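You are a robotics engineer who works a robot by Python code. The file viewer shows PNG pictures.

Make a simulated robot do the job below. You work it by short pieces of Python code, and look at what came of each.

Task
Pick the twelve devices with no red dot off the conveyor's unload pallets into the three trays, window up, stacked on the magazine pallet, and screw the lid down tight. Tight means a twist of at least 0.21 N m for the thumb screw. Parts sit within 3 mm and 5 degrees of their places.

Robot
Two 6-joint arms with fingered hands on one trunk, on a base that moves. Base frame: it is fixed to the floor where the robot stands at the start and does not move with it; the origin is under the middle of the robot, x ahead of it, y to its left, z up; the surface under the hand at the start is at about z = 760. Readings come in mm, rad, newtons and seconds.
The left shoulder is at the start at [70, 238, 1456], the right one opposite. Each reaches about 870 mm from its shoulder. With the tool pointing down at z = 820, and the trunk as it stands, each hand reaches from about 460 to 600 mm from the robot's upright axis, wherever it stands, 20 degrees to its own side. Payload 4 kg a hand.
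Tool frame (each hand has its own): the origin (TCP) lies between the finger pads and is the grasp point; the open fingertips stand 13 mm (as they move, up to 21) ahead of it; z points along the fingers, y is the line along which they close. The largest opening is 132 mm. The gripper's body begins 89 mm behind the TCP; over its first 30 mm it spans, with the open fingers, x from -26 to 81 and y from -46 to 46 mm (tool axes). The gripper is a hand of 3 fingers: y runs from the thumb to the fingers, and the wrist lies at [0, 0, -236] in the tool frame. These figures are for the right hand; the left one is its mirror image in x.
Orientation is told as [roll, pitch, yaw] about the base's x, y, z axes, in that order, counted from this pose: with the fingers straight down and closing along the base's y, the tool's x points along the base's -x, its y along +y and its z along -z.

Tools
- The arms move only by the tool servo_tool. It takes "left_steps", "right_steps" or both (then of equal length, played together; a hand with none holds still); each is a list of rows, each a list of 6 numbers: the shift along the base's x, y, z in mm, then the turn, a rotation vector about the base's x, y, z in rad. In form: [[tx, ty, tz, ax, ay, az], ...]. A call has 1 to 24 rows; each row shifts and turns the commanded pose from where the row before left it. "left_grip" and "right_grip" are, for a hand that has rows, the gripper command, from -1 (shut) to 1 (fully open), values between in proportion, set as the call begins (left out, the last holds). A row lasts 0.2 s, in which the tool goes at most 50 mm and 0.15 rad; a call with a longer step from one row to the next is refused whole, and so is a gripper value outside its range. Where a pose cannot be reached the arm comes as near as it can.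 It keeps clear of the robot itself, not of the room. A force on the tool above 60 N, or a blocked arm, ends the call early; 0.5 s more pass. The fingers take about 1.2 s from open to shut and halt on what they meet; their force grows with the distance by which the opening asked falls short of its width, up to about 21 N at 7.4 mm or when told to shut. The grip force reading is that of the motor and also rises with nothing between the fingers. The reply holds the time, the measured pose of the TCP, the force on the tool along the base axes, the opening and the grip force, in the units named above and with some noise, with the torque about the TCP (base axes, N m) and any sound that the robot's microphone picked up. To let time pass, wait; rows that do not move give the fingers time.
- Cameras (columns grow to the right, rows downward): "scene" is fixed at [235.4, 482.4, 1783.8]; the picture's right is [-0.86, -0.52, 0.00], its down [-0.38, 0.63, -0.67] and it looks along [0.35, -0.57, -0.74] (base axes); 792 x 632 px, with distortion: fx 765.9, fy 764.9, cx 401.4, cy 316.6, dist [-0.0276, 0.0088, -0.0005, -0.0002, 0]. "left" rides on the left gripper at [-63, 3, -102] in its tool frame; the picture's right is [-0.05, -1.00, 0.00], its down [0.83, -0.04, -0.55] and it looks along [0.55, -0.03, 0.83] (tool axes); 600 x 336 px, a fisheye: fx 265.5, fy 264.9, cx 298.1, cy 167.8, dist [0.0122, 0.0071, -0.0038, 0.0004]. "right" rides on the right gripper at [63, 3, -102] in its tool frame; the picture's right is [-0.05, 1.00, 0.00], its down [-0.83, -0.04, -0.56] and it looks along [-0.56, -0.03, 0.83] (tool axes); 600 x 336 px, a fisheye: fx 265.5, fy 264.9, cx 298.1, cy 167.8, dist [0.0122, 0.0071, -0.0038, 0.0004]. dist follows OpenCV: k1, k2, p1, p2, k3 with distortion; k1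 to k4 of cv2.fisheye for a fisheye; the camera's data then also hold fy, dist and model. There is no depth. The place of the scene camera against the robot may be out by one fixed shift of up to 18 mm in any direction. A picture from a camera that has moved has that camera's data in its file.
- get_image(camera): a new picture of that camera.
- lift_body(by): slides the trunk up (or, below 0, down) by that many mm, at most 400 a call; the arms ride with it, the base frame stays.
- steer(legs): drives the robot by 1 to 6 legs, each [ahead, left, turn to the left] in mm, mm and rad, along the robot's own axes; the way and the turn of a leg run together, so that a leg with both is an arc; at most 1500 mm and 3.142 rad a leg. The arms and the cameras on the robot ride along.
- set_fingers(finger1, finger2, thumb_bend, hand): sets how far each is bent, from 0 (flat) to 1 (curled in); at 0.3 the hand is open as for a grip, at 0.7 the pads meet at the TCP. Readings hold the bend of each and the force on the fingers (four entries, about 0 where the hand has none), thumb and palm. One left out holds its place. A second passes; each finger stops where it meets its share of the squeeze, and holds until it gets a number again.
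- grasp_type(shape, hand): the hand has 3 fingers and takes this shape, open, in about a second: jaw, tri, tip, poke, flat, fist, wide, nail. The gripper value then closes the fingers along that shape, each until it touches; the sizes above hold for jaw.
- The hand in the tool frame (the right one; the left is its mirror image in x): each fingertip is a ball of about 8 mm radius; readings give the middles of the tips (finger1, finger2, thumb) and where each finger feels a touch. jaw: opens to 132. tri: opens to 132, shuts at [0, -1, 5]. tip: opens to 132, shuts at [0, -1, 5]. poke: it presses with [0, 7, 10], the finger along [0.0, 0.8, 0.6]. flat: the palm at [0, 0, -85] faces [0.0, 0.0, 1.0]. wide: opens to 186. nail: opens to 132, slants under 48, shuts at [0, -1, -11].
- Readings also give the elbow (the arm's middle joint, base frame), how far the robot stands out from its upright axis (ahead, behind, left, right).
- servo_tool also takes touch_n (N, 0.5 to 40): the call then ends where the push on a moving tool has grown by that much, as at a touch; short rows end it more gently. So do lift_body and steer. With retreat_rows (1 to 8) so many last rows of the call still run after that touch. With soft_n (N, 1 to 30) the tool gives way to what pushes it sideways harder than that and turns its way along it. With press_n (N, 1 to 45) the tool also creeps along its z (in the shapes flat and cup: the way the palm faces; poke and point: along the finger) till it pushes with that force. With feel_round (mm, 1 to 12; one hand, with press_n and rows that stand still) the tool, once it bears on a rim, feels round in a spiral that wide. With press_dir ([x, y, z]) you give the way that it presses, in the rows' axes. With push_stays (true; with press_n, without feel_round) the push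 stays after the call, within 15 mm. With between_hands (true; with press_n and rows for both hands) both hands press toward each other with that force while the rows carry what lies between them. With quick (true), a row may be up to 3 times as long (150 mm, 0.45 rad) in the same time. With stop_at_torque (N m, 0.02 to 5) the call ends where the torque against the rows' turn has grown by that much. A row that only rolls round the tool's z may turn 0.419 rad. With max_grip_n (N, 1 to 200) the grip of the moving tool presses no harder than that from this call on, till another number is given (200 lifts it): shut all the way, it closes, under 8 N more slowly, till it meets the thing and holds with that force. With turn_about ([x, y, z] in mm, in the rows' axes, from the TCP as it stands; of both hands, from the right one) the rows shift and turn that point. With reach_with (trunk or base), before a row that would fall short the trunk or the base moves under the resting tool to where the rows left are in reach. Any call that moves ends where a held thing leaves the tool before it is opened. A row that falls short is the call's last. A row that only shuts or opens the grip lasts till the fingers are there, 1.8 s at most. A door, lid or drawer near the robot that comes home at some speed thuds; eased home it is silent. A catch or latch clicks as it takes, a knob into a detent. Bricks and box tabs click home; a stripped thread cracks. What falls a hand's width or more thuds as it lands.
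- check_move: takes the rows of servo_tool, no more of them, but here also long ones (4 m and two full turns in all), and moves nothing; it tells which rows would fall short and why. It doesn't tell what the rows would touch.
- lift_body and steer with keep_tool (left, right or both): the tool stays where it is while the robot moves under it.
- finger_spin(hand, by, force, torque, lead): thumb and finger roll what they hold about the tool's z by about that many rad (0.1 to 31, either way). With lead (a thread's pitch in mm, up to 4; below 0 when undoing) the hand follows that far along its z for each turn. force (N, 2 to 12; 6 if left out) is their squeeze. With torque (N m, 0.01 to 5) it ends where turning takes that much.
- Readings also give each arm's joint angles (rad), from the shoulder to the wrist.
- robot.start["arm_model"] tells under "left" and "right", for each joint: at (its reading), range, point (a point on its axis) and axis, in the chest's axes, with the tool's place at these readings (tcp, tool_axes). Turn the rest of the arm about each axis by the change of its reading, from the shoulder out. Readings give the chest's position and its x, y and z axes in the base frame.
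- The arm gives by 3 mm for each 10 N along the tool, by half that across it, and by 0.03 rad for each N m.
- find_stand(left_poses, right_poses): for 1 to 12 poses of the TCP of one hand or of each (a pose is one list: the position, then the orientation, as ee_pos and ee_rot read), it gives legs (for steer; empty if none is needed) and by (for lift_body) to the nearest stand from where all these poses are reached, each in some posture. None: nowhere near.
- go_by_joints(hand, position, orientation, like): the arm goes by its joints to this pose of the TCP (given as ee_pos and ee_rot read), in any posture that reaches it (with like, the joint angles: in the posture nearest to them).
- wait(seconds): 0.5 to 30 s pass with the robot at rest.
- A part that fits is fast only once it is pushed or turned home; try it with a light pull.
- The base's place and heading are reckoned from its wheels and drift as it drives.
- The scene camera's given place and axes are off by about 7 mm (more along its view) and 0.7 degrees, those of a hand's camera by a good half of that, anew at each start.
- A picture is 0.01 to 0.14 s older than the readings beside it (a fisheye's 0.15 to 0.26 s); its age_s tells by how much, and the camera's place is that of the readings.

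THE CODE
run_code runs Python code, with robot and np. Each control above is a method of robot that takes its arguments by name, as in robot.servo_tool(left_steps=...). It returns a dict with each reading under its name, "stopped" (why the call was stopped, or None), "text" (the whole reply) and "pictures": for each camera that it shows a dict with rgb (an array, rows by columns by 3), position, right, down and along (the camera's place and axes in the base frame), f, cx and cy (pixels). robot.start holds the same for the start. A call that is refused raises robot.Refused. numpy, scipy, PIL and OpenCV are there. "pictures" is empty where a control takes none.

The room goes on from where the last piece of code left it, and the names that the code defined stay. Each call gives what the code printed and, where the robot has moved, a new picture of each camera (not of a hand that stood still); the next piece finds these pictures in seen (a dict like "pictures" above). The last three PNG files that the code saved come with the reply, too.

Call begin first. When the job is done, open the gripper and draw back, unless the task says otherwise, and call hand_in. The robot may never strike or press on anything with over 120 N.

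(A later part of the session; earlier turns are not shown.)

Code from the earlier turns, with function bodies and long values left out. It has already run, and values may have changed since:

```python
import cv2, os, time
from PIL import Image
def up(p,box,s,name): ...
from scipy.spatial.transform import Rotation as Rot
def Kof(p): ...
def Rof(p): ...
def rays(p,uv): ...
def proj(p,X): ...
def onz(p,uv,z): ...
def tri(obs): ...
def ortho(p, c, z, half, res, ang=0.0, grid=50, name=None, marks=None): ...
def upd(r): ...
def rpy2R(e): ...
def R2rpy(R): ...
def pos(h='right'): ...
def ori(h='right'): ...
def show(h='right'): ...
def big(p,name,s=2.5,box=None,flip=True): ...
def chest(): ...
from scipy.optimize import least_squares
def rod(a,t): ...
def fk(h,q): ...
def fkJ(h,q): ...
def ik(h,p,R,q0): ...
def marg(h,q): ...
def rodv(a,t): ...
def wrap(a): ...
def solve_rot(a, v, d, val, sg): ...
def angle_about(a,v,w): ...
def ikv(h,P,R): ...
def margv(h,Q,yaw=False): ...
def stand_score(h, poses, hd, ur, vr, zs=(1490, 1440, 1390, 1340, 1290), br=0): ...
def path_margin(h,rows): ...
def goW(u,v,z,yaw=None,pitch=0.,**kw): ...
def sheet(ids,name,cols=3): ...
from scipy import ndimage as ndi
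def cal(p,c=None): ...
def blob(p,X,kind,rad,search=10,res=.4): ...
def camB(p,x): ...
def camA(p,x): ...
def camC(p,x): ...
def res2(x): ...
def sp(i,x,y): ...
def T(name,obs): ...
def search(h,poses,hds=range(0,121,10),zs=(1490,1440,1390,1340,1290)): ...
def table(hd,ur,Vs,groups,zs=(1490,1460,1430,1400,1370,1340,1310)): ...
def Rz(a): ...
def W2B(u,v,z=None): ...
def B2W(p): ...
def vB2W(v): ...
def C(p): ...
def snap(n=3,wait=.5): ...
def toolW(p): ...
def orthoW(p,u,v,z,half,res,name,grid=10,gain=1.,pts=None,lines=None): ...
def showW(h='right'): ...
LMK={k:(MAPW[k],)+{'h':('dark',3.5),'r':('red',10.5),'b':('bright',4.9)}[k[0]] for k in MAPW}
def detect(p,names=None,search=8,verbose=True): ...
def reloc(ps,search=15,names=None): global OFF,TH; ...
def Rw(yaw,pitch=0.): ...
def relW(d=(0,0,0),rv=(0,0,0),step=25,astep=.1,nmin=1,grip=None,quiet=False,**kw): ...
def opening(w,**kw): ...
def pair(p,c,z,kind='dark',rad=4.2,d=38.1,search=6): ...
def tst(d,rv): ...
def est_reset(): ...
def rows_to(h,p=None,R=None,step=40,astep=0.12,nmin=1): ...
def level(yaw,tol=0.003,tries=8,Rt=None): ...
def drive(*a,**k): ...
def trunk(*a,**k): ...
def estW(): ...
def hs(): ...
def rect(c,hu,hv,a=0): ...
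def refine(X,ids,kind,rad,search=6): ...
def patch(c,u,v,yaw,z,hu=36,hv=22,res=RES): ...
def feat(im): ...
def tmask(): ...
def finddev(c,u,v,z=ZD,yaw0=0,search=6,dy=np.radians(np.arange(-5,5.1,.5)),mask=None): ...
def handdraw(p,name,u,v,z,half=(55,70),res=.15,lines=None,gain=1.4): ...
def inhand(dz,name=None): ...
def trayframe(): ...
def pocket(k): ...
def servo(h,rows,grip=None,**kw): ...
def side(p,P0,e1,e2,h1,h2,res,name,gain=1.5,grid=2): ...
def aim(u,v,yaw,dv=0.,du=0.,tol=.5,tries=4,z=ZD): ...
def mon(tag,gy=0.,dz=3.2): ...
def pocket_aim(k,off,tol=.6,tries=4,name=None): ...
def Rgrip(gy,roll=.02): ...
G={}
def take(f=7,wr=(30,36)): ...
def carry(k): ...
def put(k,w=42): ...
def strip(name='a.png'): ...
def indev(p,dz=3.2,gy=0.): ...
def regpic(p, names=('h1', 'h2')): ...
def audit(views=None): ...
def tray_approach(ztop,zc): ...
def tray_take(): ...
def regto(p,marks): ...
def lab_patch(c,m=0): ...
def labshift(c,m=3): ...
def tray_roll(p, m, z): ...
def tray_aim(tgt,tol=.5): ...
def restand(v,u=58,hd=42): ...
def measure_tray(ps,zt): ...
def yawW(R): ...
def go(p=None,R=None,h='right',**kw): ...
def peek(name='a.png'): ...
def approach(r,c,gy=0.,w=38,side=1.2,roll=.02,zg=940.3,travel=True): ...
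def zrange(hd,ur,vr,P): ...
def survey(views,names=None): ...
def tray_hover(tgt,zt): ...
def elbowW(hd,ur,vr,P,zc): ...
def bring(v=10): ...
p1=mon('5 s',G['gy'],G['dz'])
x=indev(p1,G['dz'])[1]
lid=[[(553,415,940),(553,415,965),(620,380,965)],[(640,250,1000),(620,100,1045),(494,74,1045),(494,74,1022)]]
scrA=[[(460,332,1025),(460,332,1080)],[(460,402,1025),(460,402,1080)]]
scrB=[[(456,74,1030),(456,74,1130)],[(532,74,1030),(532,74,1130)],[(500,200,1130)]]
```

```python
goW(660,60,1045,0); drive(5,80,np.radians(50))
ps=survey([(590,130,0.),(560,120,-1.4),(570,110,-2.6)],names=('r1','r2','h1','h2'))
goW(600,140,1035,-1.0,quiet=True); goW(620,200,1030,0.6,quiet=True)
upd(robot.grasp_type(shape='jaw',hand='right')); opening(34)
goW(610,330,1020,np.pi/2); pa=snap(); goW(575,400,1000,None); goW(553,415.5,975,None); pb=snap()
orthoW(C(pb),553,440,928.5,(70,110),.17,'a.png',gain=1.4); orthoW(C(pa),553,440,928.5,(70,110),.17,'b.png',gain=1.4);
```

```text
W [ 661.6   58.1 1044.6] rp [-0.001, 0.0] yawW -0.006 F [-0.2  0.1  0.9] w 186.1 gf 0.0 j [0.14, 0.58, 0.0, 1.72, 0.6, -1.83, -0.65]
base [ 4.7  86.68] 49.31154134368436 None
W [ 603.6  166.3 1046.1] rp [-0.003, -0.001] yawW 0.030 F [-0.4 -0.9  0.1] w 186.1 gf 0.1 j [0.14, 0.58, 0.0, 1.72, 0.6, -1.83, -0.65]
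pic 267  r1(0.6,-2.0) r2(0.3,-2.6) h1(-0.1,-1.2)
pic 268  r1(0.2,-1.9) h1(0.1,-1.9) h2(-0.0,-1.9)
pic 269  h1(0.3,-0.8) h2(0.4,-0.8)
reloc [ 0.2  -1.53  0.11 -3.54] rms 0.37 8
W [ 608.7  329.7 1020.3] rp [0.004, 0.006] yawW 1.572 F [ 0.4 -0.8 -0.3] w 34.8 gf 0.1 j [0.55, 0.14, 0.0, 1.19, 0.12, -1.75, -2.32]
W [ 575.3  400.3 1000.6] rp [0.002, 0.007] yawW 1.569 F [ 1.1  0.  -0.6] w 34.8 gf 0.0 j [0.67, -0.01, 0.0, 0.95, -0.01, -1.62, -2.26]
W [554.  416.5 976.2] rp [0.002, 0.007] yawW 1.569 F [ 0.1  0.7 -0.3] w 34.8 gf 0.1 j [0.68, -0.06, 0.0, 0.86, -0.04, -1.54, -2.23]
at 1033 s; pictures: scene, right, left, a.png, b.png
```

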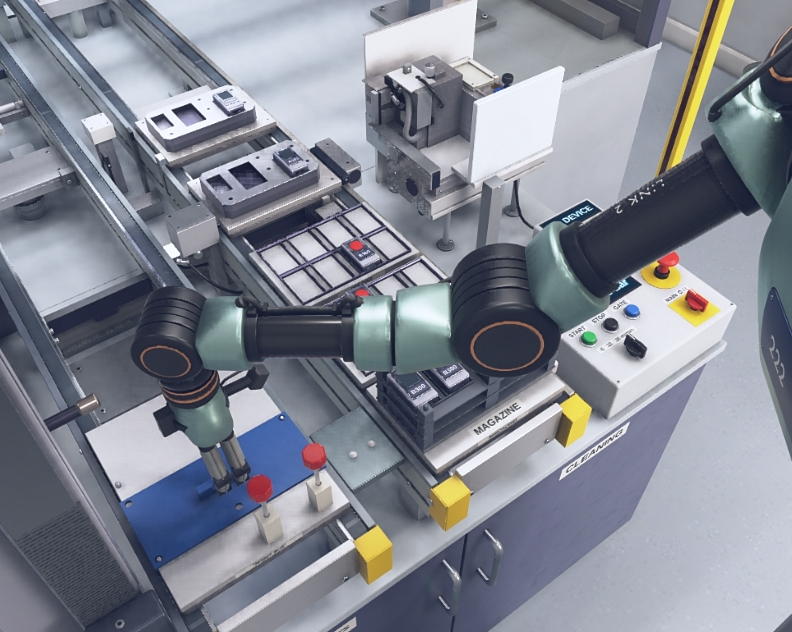

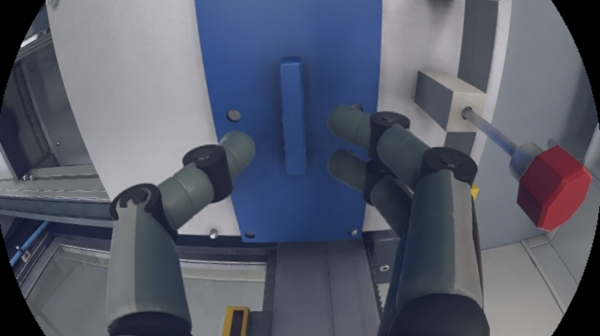

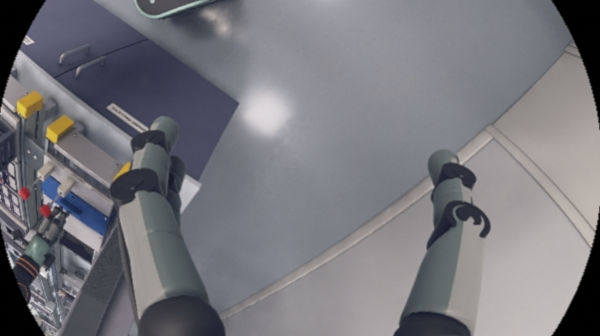

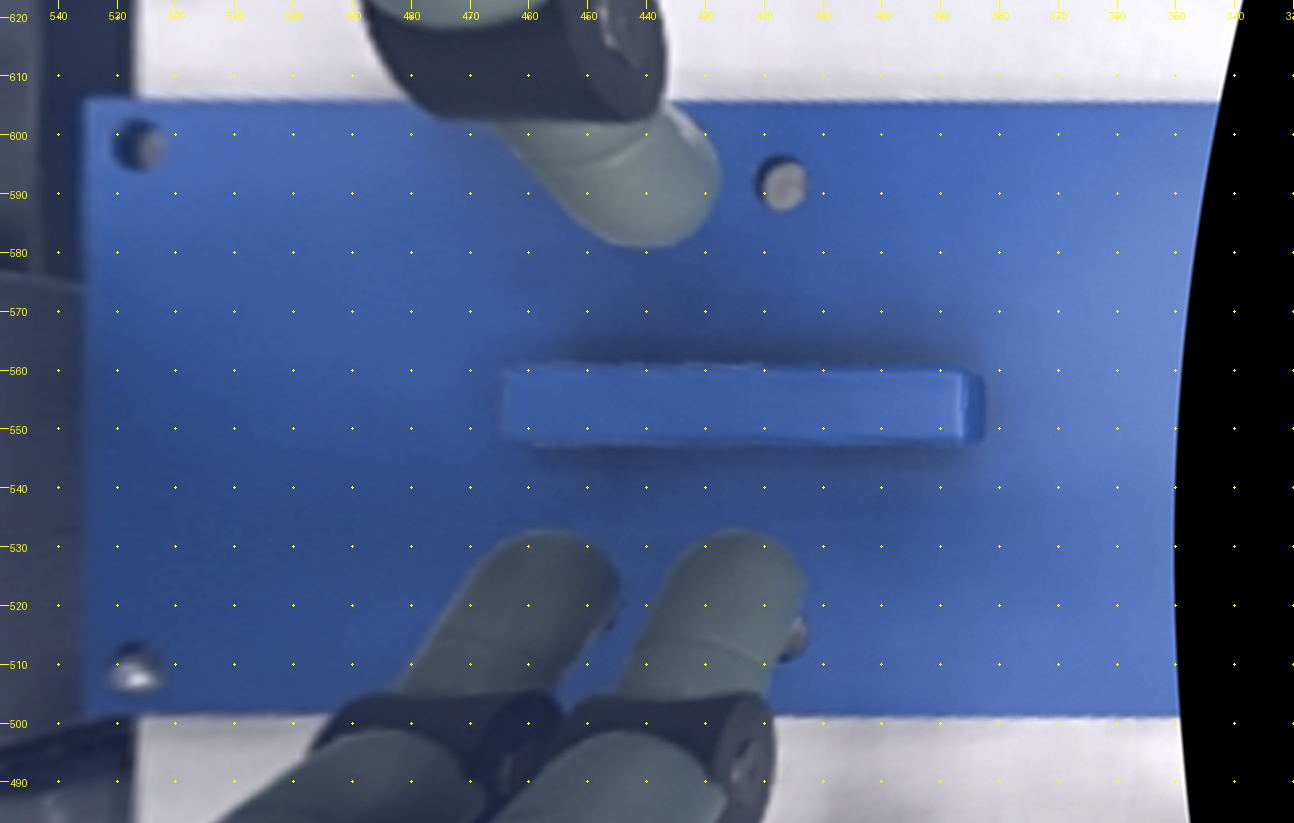

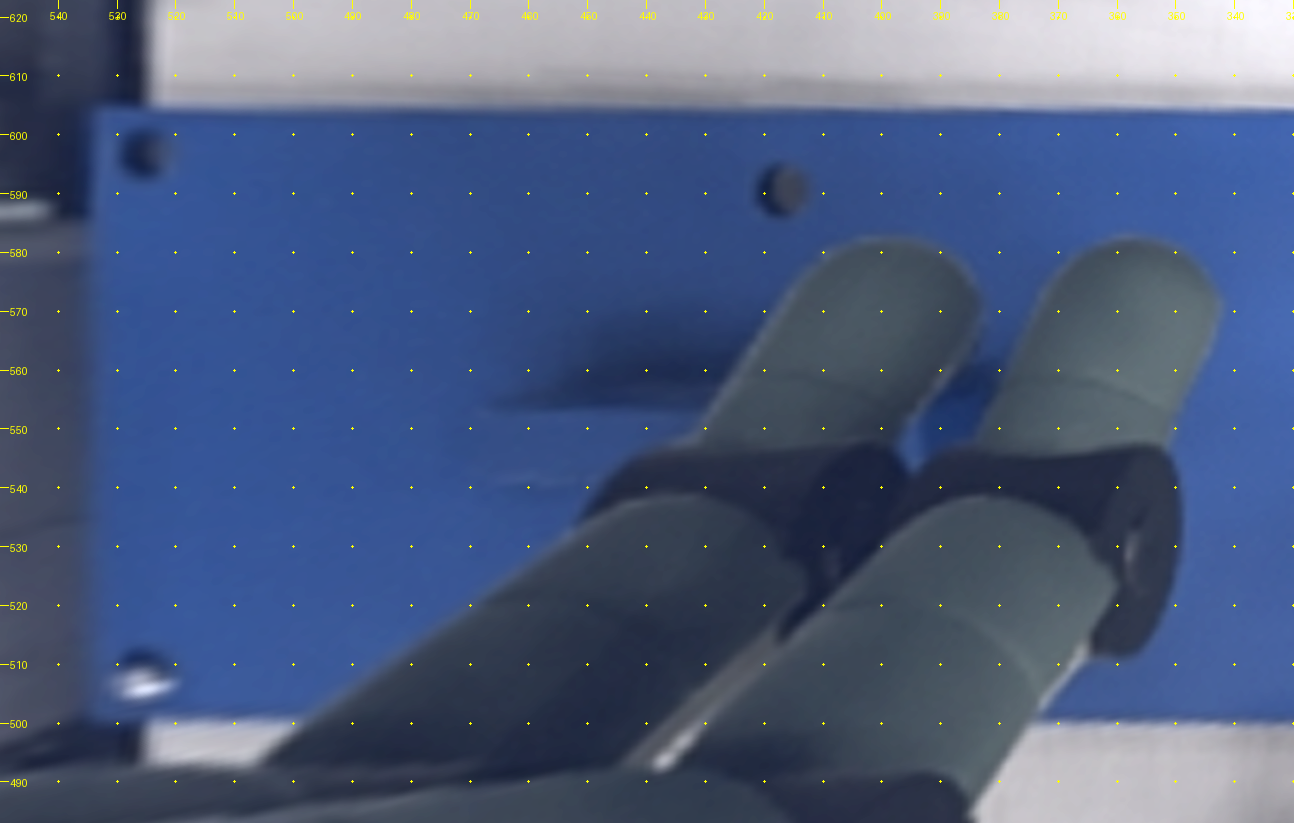

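```python
def lid_edges(p,c0,z):
    c=C(p); res=.2; hu,hv=62,128; im=ortho(c,c0,z,(hu,hv),res,0).astype(float)
    b=(im[...,2]-im[...,0])/(im.sum(2)+30); U=c0[0]+hu-(np.arange(im.shape[0])+.5)*res; V=c0[1]+hv-(np.arange(im.shape[1])+.5)*res
    def edge(prof,X,x0):
        d=np.abs(np.gradient(ndi.gaussian_filter1d(prof,3))); s=np.abs(X-x0)<4.5; i=np.where(s)[0][d[s].argmax()]; w=d[i-5:i+6]**2; return (X[i-5:i+6]*w).sum()/w.sum()
    o={}
    for nm,(v0,v1) in dict(r=(-45,-30),l=(98,112)).items():
        pr=b[:,(V-c0[1]>v0)&(V-c0[1]<v1)].mean(1); o[nm]=(edge(pr,U,c0[0]+52),edge(pr,U,c0[0]-52))
    o['left']=edge(b[np.abs(U-c0[0])<25].mean(0),V,c0[1]+117)
    wr,wl=o['r'][0]-o['r'][1],o['l'][0]-o['l'][1]; ur,ul=np.mean(o['r']),np.mean(o['l'])
    print(' lid: width r %.2f l %.2f mid u r %.2f l %.2f yaw %.4f left edge %.2f'%(wr,wl,ur,ul,-(ul-ur)/142.5,o['left']),'tool',toolW(p)[0]); return o
for z in (928.5,930): lid_edges(pb,(553.4,416.6),z)
X=tri([(C(pb),proj(C(pb),[591.6,417.2,928.5])),(C(pa),proj(C(pa),[590.6,417.0,928.5])),(C(36),proj(C(36),[593.2,416.6,925])),(C(38),proj(C(38),[591.3,418.6,925]))]); print(X)
level(np.pi/2,tol=.003); p=snap(); o=lid_edges(p,(553.4,416.6),929.5); t=toolW(p)[0]
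e=np.array([np.mean([o['r'],o['l']])-.3-t[0],o['left']-117.6-t[1]]); print(e)
relW((*e,0),quiet=True); r=relW((0,0,943.6-(t[2]+estW()[2])/2),step=3,touch_n=3); p=snap(); o=lid_edges(p,(553.4,416.6),929.5); pg=p
handdraw(p,'a.png',553,440,929.5,half=(70,110),res=.17);
```

```text
lid: width r 104.26 l 104.25 mid u r 553.39 l 553.75 yaw -0.0026 left edge 536.86 tool [553.98 416.82 976.3 ]
 lid: width r 103.25 l 103.26 mid u r 553.32 l 553.67 yaw -0.0025 left edge 535.07 tool [553.98 416.82 976.3 ]
(array([590.99, 415.79, 930.29]), [array([-0. , -1.1]), array([-0.3,  0.1]), array([ 0. , -0.7]), array([-0.5,  0.4])])
level 4 [-0.001, 0.002, -0.0026]
 lid: width r 103.31 l 103.31 mid u r 553.50 l 553.49 yaw 0.0001 left edge 534.86 tool [553.58 416.18 975.18]
[-0.38  1.08]
W [554.1 417.  943.1] rp [0.002, 0.003] yawW 1.568 F [0.4 0.1 0.2] w 34.8 gf 0.0 j [0.71, -0.06, 0.0, 0.69, -0.04, -1.4, -2.22]
 lid: width r 103.59 l 103.51 mid u r 553.68 l 553.80 yaw -0.0008 left edge 534.87 tool [553.94 417.1  943.52]
at 1040 s; pictures: scene, right, a.png
```

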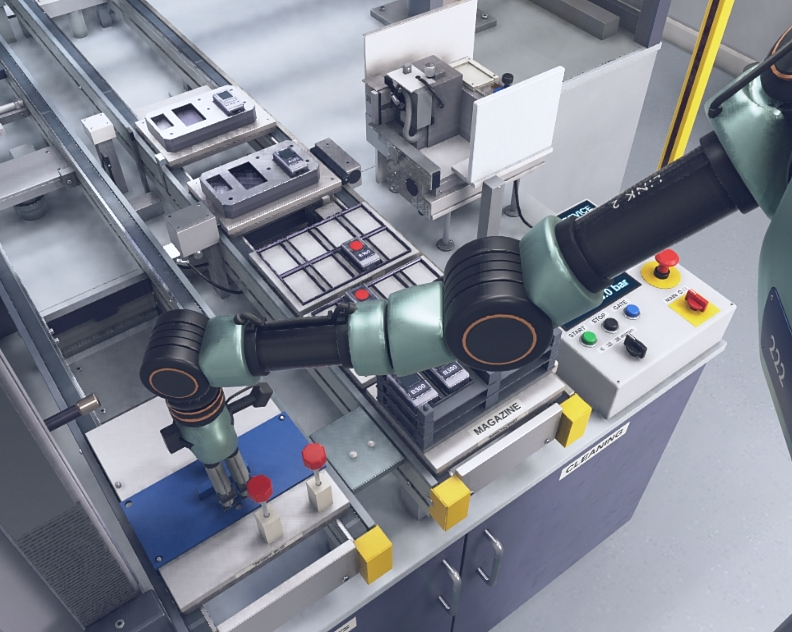

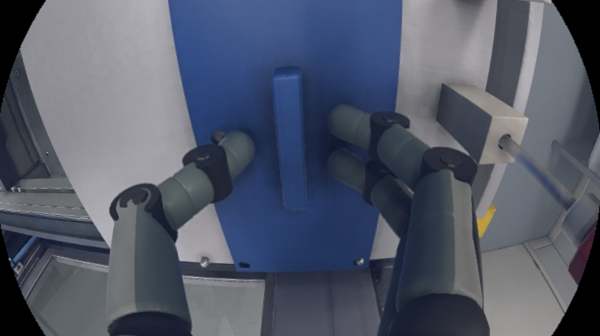

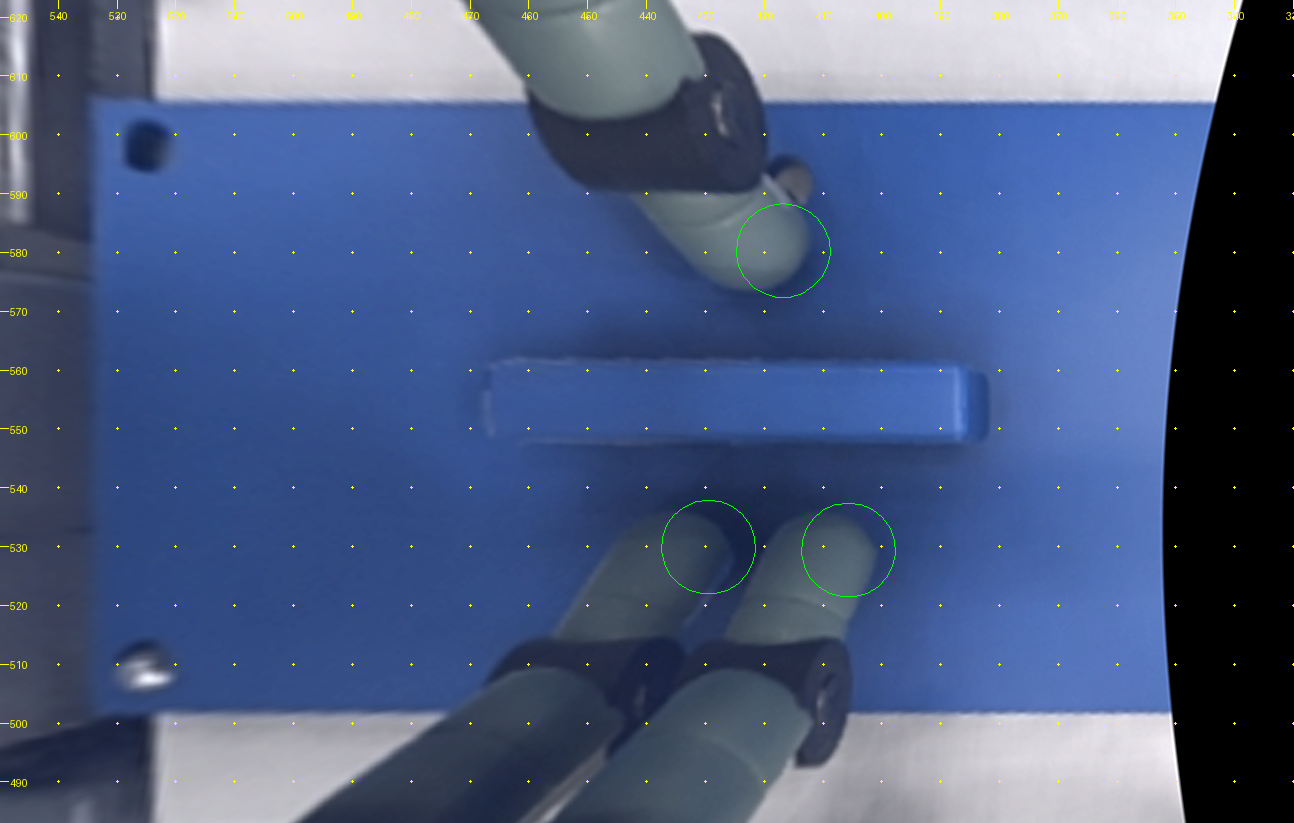

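```python
servo('right',[[0]*6],grip=-1,max_grip_n=18); showW(); hs(); pc=snap(); tz=toolW(pc)[0][2]; DZL=929.7-tz; print(DZL)
def lidhand(p):
    t,R=toolW(p); return lid_edges(p,t[:2]+[-.2,-1.2],t[2]+DZL)
lidhand(pc)
relW((0,0,12),step=2); p1=snap(); lidhand(p1); hs(); upd(robot.wait(seconds=6)); p2=snap(); lidhand(p2); showW(); hs()
t,R=toolW(p2); handdraw(p2,'a.png',553,440,t[2]+DZL,half=(70,110),res=.17);
```

```text
W [554.  416.4 943.7] rp [0.002, 0.001] yawW 1.568 F [-0.1  0.1  0. ] w 9.4 gf 18.1 j [0.71, -0.06, 0.0, 0.7, -0.04, -1.41, -2.22]
   tips [[12.1, 13.2, 4.7], [-11.8, 13.1, 5.0], [-1.0, -12.9, 4.0]] ff [1.3, 1.8, 0.0, 0.0, 3.3, 0.1] T [-0.   -0.02 -0.01]
-13.485263627263066
 lid: width r 103.32 l 103.30 mid u r 553.01 l 554.39 yaw -0.0096 left edge 533.79 tool [553.92 416.49 943.19]
W [554.1 416.  954.9] rp [0.002, 0.001] yawW 1.568 F [ 0.4  0.4 -1. ] w 8.6 gf 18.3 j [0.69, -0.06, 0.0, 0.77, -0.04, -1.46, -2.22]
 lid: width r 104.06 l 102.23 mid u r 552.36 l 554.98 yaw -0.0184 left edge 529.32 tool [552.64 416.02 954.44]
   tips [[12.5, 13.5, 4.4], [-12.1, 11.6, 5.2], [-0.7, -10.9, 3.3]] ff [7.2, 8.6, 0.0, 0.1, 15.6, 0.0] T [-0.01 -0.03  0.01]
 lid: width r 103.46 l 103.50 mid u r 551.65 l 555.81 yaw -0.0292 left edge 531.74 tool [552.7  416.04 954.44]
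W [553.9 415.8 954.6] rp [0.002, 0.001] yawW 1.568 F [-0.6  0.2 -2. ] w 8.2 gf 17.6 j [0.69, -0.06, 0.0, 0.77, -0.04, -1.46, -2.22]
   tips [[12.2, 11.5, 5.9], [-12.1, 11.6, 5.2], [0.2, -11.8, 4.1]] ff [6.3, 8.7, 0.0, 0.0, 15.1, 0.0] T [ 0.01  0.01 -0.03]
at 1050 s; pictures: scene, right, a.png
```

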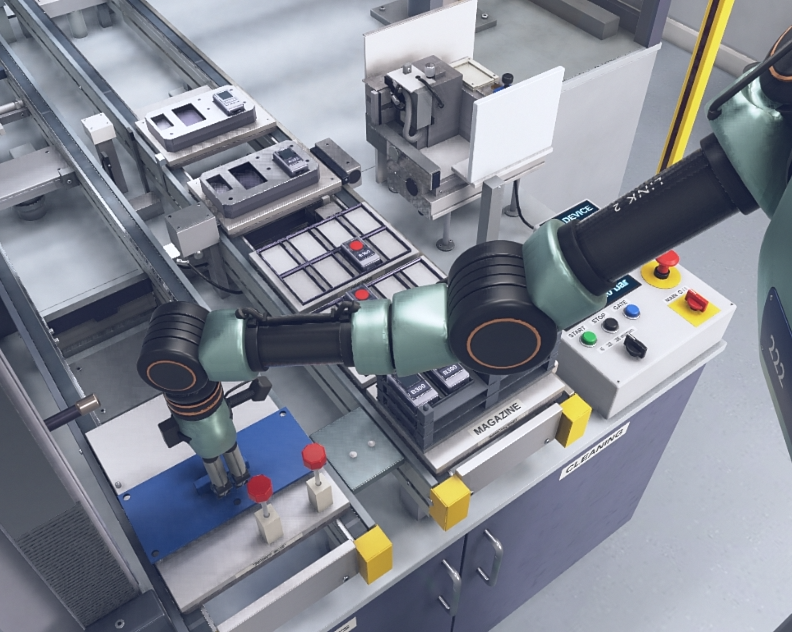

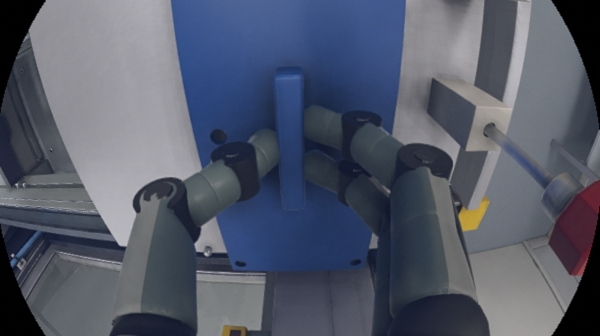

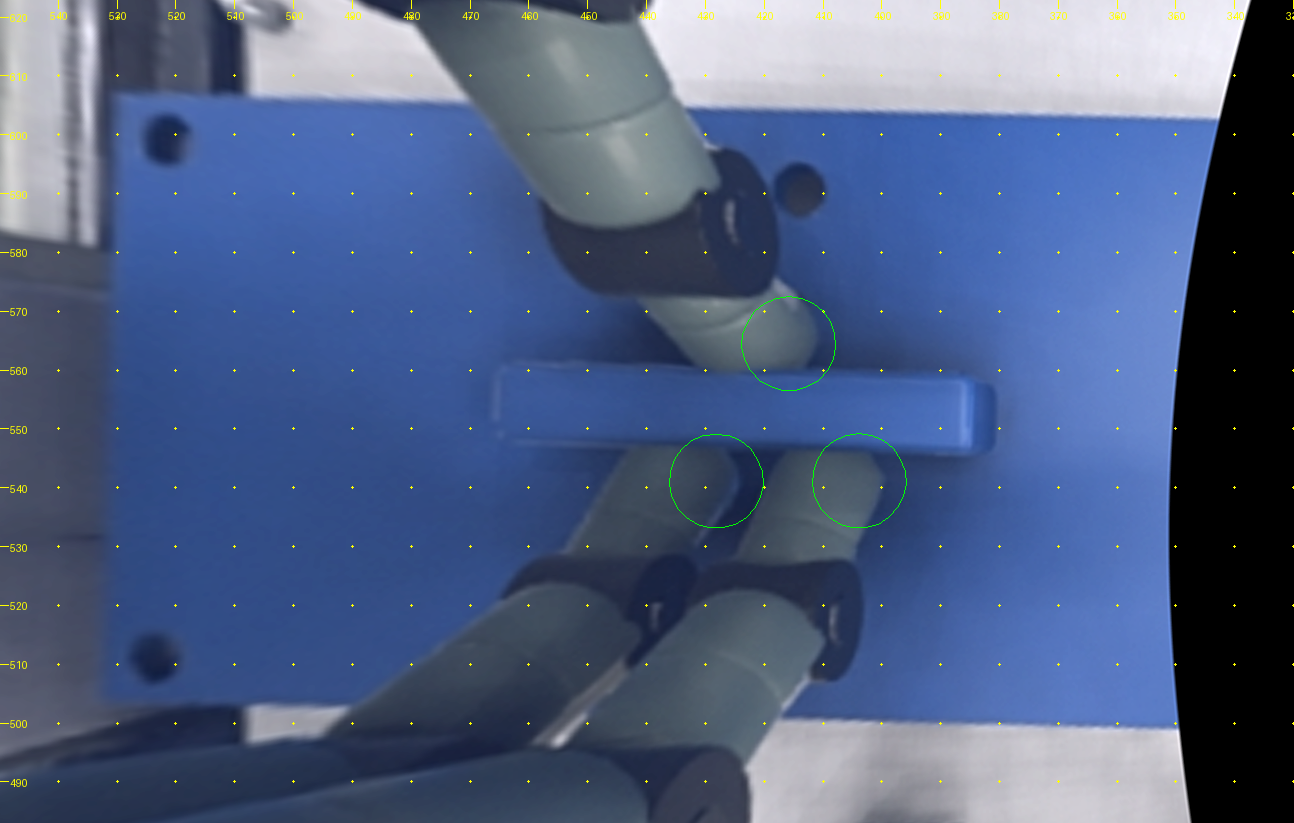

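```python
LH=np.array([[44.2,108,0],[-44.2,108,0],[37.9,0,0.]])
def lidpose(p,x0,verbose=True):
    c=C(p); x=np.array(x0,float)
    img=p['rgb'].astype(np.float32); B=(img[...,2]-img[...,0])/(img.sum(2)+30)
    Gm=img.mean(2)
    def M(x,P): return P@Rot.from_rotvec(x[3:]).as_matrix().T+x[:3]
    for it in range(3):
        obs=[]; S_=np.arange(-4,4.01,.1)
        segs=[((s*51.45,v),(s,0),(0,1)) for s in(1,-1) for v in(-50,-40,-30,-20,96,104,112)]+[((u,118),(0,1),(1,0)) for u in(-25,-10,10,25)]
        for (a,b),n,tg in segs:
            P=np.array([a,b,0])+S_[:,None,None]*np.array([*n,0])+np.arange(-3,3.1,1)[None,:,None]*np.array([*tg,0])
            uv=proj(c,M(x,P)).astype(np.float32)
            if uv[...,1].min()<1: continue
            pr=cv2.remap(B,uv[...,0],uv[...,1],cv2.INTER_LINEAR).mean(1); d=-np.gradient(ndi.gaussian_filter1d(pr,4))
            if pr[:12].mean()-pr[-12:].mean()<.05: continue
            w=np.clip(d-d.max()*.4,0,None); s=(S_*w).sum()/w.sum()
            obs.append((rays(c,proj(c,M(x,np.array([a+s*n[0],b+s*n[1],0]))))[0],np.array([*n,0.]),a*n[0]+b*n[1],1. if n[0] else .3))
        for h in LH:
            X=M(x,h); b=blob(c,X,'dark',4.4,4)
            if b is not None and b[1]>8 and 3.5<b[2]<5.3:
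                r=rays(c,b[0])[0]; obs+= [(r,np.array([1.,0,0]),h[0],.7),(r,np.array([0,1.,0]),h[1],.7)]
        def f(y):
            R=Rot.from_rotvec(y[3:]).as_matrix(); o=(c['position']-y[:3])@R; out=[]
            for r,n,d,w in obs:
                r=r@R; P=o-r*o[2]/r[2]; out.append(w*(P@n-d))
            return np.r_[out,y[3:5]*3]
        s=least_squares(f,x,loss='soft_l1',f_scale=.3,x_scale=[1,1,1,.01,.01,.01]); x=s.x
    t,R=toolW(p)
    if verbose: print(' lid',x[:3],'rot',np.round(x[3:],4).tolist(),'rel tool',x[:3]-t,'n',len(obs),'rms %.2f'%np.sqrt(np.mean(s.fun**2)))
    return x,x[:3]-t
x,_=lidpose(pg,[553.6,415.6,930.3,0,0,0]); lidpose(pc,x)
x,_=lidpose(p1,[553,414,941,0,0,-.02]); x,rel=lidpose(p2,x)
for i in range(3):
    upd(robot.wait(seconds=4)); p=snap(n=2); x,rel=lidpose(p,x)
hs()
```

```text
lid [553.35 415.16 930.22] rot [0.0011, -0.0144, -0.0013] rel tool [ -0.59  -1.94 -13.3 ] n 19 rms 0.13
 lid [553.2  415.67 930.18] rot [-0.0028, -0.0074, -0.0098] rel tool [ -0.72  -0.82 -13.  ] n 21 rms 0.56
 lid [552.3  414.52 941.57] rot [-0.0178, -0.0263, -0.0163] rel tool [ -0.34  -1.5  -12.87] n 23 rms 0.23
 lid [552.43 414.62 941.48] rot [-0.0037, -0.0039, -0.025] rel tool [ -0.26  -1.42 -12.96] n 23 rms 0.28
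 lid [552.43 414.52 941.49] rot [-0.0031, -0.0042, -0.0252] rel tool [ -0.27  -1.53 -12.95] n 23 rms 0.27
 lid [552.65 414.81 941.44] rot [-0.002, 0.0089, -0.037] rel tool [ -0.04  -1.24 -13.  ] n 24 rms 0.24
 lid [552.65 414.85 941.43] rot [-0.0021, 0.0093, -0.0369] rel tool [ -0.04  -1.2  -13.01] n 24 rms 0.24
   tips [[12.2, 11.5, 5.9], [-11.8, 10.5, 5.2], [0.2, -11.8, 4.1]] ff [6.2, 9.6, 0.1, 0.0, 15.8, 0.1] T [-0.02  0.01  0.  ]
at 1064 s; pictures: scene
```

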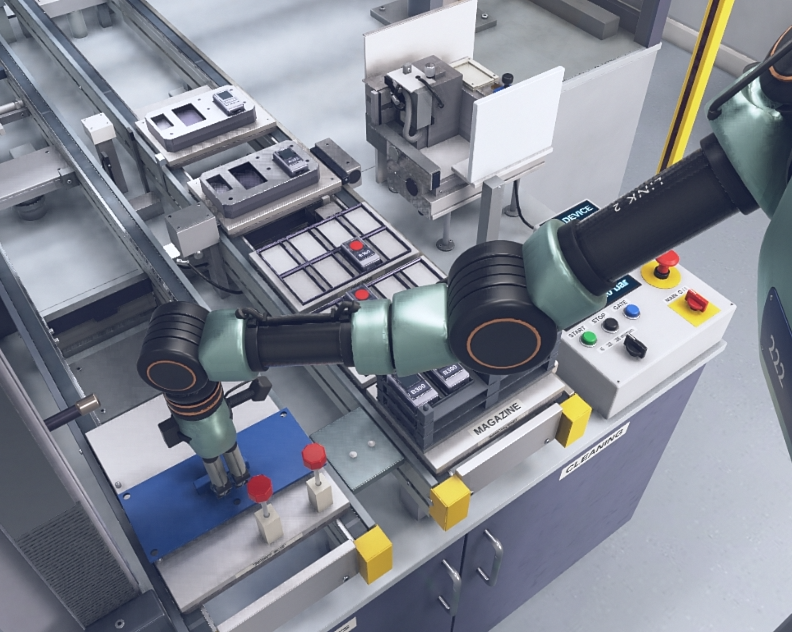

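```python
relW((0,0,15),step=5,quiet=True); goW(620,380,975,None,step=12,quiet=True); goW(650,250,1005,None,step=14,quiet=True); goW(640,110,1048,None,step=14,quiet=True); goW(494,75,1048,None,step=12); hs()
p=snap(); t,R=toolW(p); x,rel=lidpose(p,np.r_[t+rel,0,0,-.035]); detect(p,('r1','r2','b2'))
handdraw(p,'a.png',494,100,x[2],half=(70,110),res=.17);
```

```text
W [ 494.1   74.7 1047.9] rp [0.006, -0.001] yawW 1.565 F [ 0.3 -0.2 -1.5] w 8.3 gf 17.4 j [-0.46, 1.1, 0.0, 2.2, 0.94, -1.45, -1.71]
   tips [[12.2, 11.5, 5.9], [-11.7, 10.6, 4.2], [0.2, -11.8, 4.1]] ff [6.2, 9.5, 0.1, 0.0, 15.8, 0.0] T [ 0.01  0.01 -0.03]
 lid [ 493.16   74.5  1036.01] rot [0.0152, 0.0226, -0.0545] rel tool [  0.18  -1.09 -12.36] n 24 rms 0.30
pic 280  r1(0.4,0.6) r2(-0.3,0.6)
at 1076 s; pictures: scene, right, a.png
```

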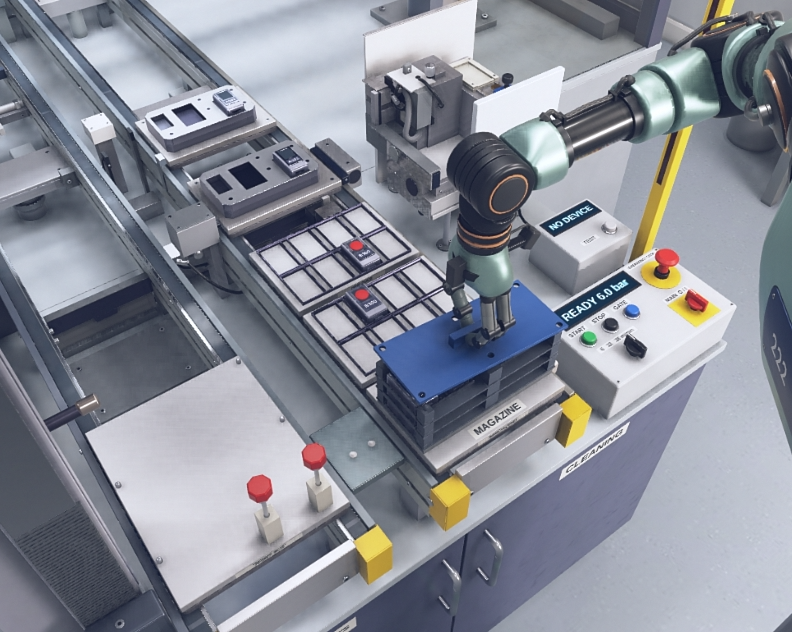

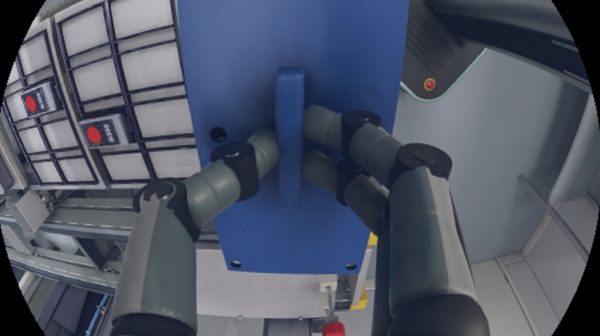

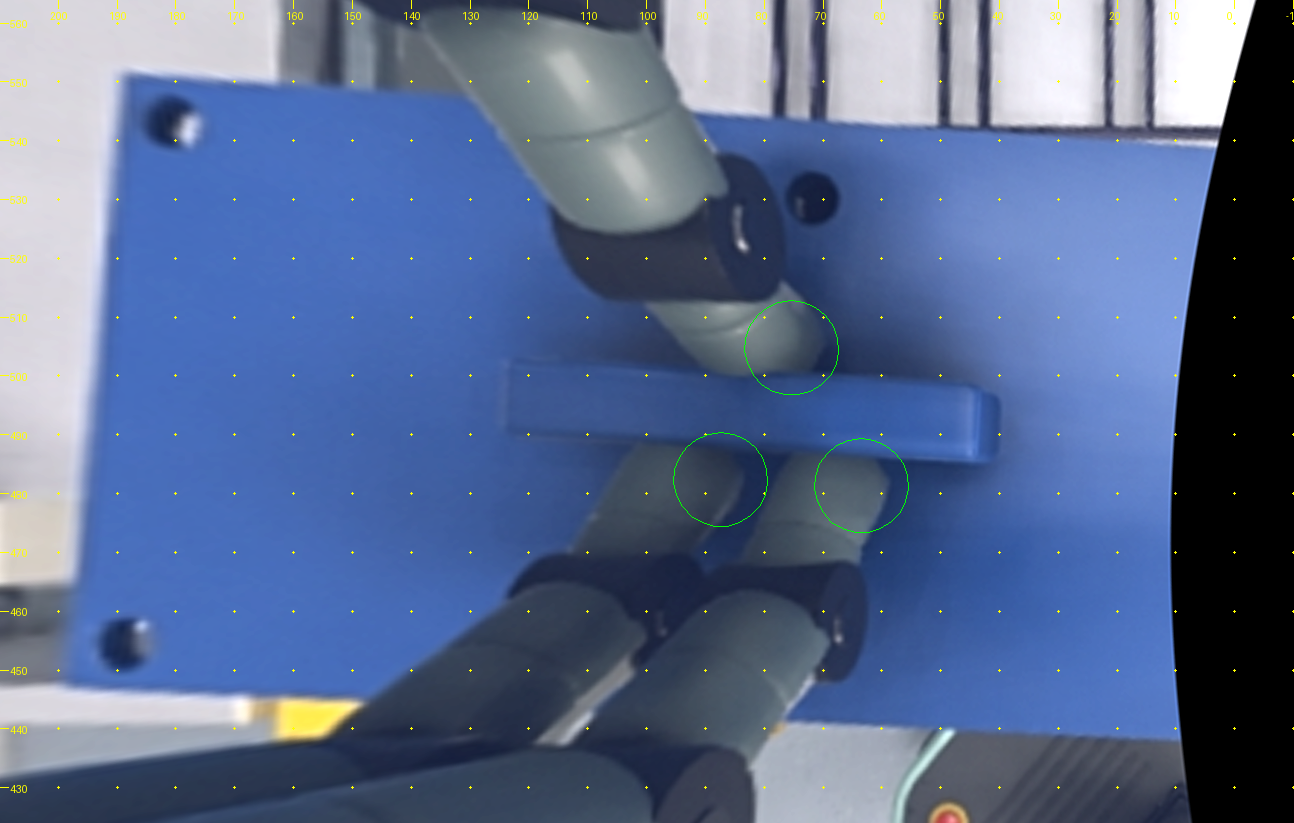

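```python
TG=np.array([494.0,73.7])
def lid_aim(zt,n=6):
    global x,rel
    for i in range(n):
        p=snap(n=2,wait=.5); t,R=toolW(p); x,rel=lidpose(p,np.r_[t+rel,x[3:]])
        det=detect(p,('r1','r2'),search=4); sh=np.sum([(X-LMK[k][0])[:2] for k,_,X in det]+[[0,0]],0)/(len(det)+1)
        e=np.r_[TG+sh-x[:2],zt-x[2]]; er=-(x[3:]-[0,-.01,0]); print('  err',e,np.round(er,4).tolist())
        okr=abs(er[0])<.008 and abs(er[1])<.015 and abs(er[2])<.005
        if np.abs(e[:2]).max()<.6 and okr and abs(e[2])<2: return p,e
        relW(e*[.8,.8,1],(0,0,0) if okr else er,step=8,astep=.03,quiet=True)
        if not okr: x[3:]+=er
    return None,e
p,e=lid_aim(1032)
if p is not None:
    r=relW((e[0]*.5,e[1]*.5,-18),step=1.5,touch_n=4); hs(); p=snap(); t,R=toolW(p); x,rel=lidpose(p,np.r_[t+rel,x[3:]]); detect(p,('r1','r2'))
    handdraw(p,'a.png',494,100,x[2],half=(70,110),res=.17)
```

```text
lid [ 493.23   74.61 1035.88] rot [0.0153, 0.0226, -0.0546] rel tool [  0.18  -1.07 -12.39] n 24 rms 0.29
pic 281  r1(0.5,0.7) r2(-0.3,0.8)
  err [ 0.84 -0.43 -3.88] [-0.0153, -0.0326, 0.0546]
 lid [ 495.54   74.76 1030.68] rot [0.006, -0.0156, 0.0032] rel tool [  0.61  -0.89 -13.27] n 24 rms 0.26
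pic 282  r1(0.7,1.3) r2(-0.1,1.4)
  err [-1.36 -0.18  1.32] [-0.006, 0.0056, -0.0032]
 lid [ 493.14   73.98 1032.54] rot [0.0053, -0.0158, 0.0024] rel tool [  0.61  -0.93 -13.27] n 24 rms 0.25
pic 283  r1(0.6,0.9) r2(0.1,0.8)
  err [ 1.09  0.28 -0.54] [-0.0053, 0.0058, -0.0024]
 lid [ 494.     73.87 1031.47] rot [-0.0038, -0.0086, 0.0116] rel tool [  0.69  -1.21 -13.18] n 24 rms 0.25
pic 284  r1(-1.3,0.6) r2(-2.5,0.8)
  err [-1.27  0.29  0.53] [0.0038, -0.0014, -0.0116]
 lid [ 494.16   74.62 1032.73] rot [0.0019, -0.0118, -0.0021] rel tool [  0.78  -1.15 -13.16] n 24 rms 0.25
pic 285  r1(0.4,0.9) r2(-0.4,1.0)
  err [-0.16 -0.31 -0.73] [-0.0019, 0.0018, 0.0021]
STOPPED: stopped in row 13 (right hand): the force on the tool changed by as much as was asked; the commanded pose now 
W [ 495.3   75.5 1030.8] rp [-0.035, 0.01] yawW 1.612 F [ 0.5 -0.8  0.8] w 8.5 gf 18.1 j [-0.44, 0.94, 0.0, 2.18, 0.78, -1.52, -1.82]
   tips [[12.4, 12.1, 4.4], [-11.7, 10.6, 4.2], [0.2, -11.8, 4.1]] ff [7.8, 9.2, 0.0, 0.0, 17.2, 0.0] T [0.01 0.01 0.04]
 lid [ 495.02   74.61 1019.22] rot [-0.0089, -0.0053, 0.0043] rel tool [  0.75  -1.51 -12.22] n 24 rms 0.23
pic 286  r1(1.8,1.4) r2(1.3,1.3)
at 1085 s; pictures: scene, right, a.png
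```

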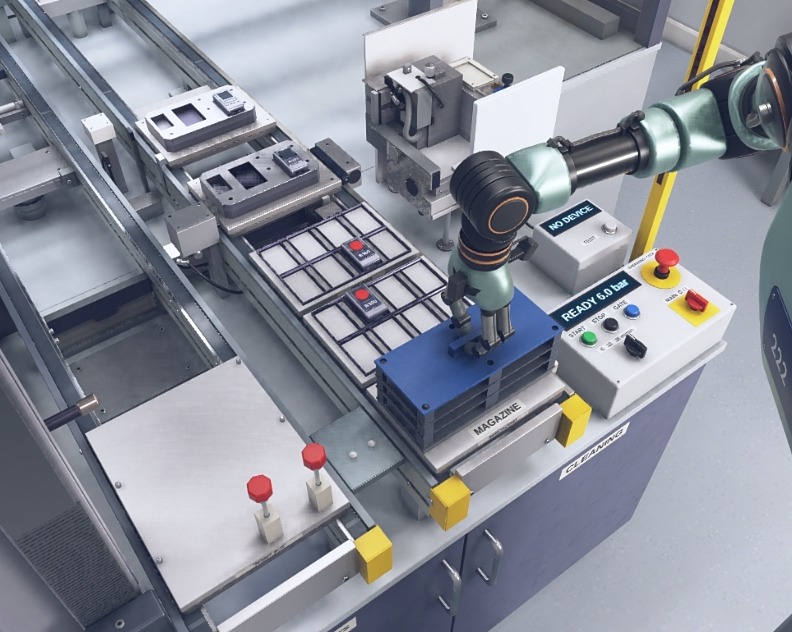

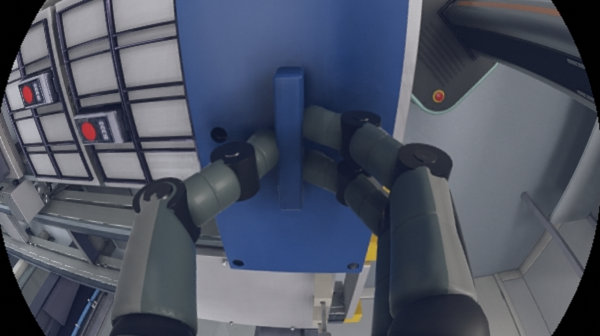

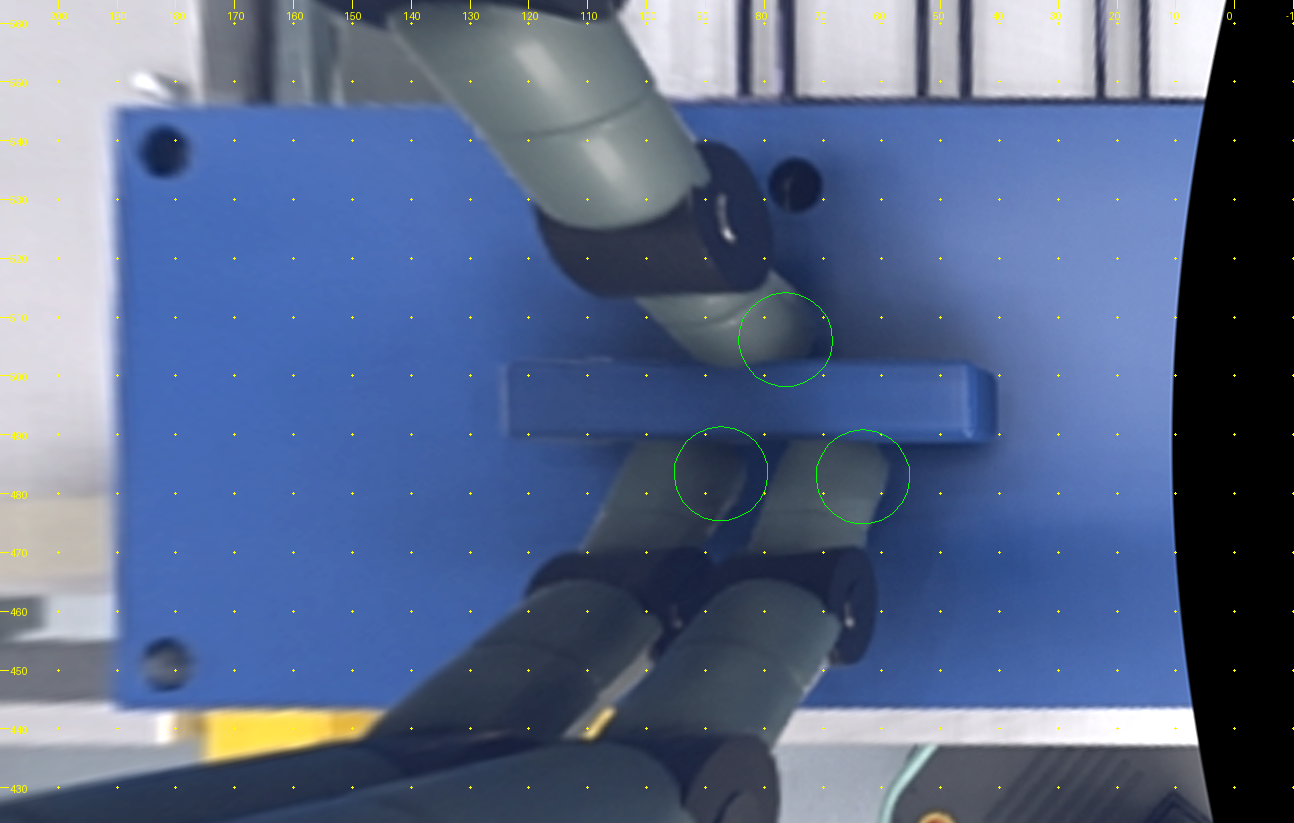

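```python
opening(32); relW((0,0,1055-estW()[2]),step=8); goW(530,110,1055,np.pi/2,quiet=True); upd(robot.grasp_type(shape='wide',hand='right'))
ps=[]
for a,b,y in [(500,120,1.57),(505,80,0.),(520,80,-1.57),(550,90,-3.0)]:
    goW(a,b,1052,y,quiet=True); ps.append(snap(n=3))
ids=[p['id'] for p in ps]
HP={}
for k,(u,v) in dict(h1=(532,73.7),h2=(456,73.7),fl=(538,181.7),nr=(449.8,-34.3)).items():
    try: HP[k]=refine((u,v,1018),ids,'dark',4.4)
    except Exception as ex: print(k,ex)
ims=[orthoW(C(i),494,74,1018,(62,128),.22,None,grid=0,gain=1.4,lines=[rect((494.2,73.6),51.5,118)]) for i in (ids[1],ids[3])]
Image.fromarray(np.vstack(ims)).save('a.png')
```

```text
W [ 493.7   74.8 1054. ] rp [-0.035, 0.011] yawW 1.612 F [-0.1  1.3  0.7] w 32.0 gf 0.1 j [-0.46, 1.09, 0.0, 2.24, 0.88, -1.48, -1.72]
[ 532.01   74.96 1017.62] 4 [1.9 0.7 1.5 0.3] rad 4.5
[ 456.19   74.69 1017.76] 4 [1.9 1.2 1.3 0.4] rad 4.4
[ 537.93  182.54 1018.24] 3 [0.9 0.8 0.4] rad 4.4
[ 449.65  -33.81 1017.19] 3 [0.5 0.7 0.3] rad 4.3
at 1102 s; pictures: scene, right, a.png
```

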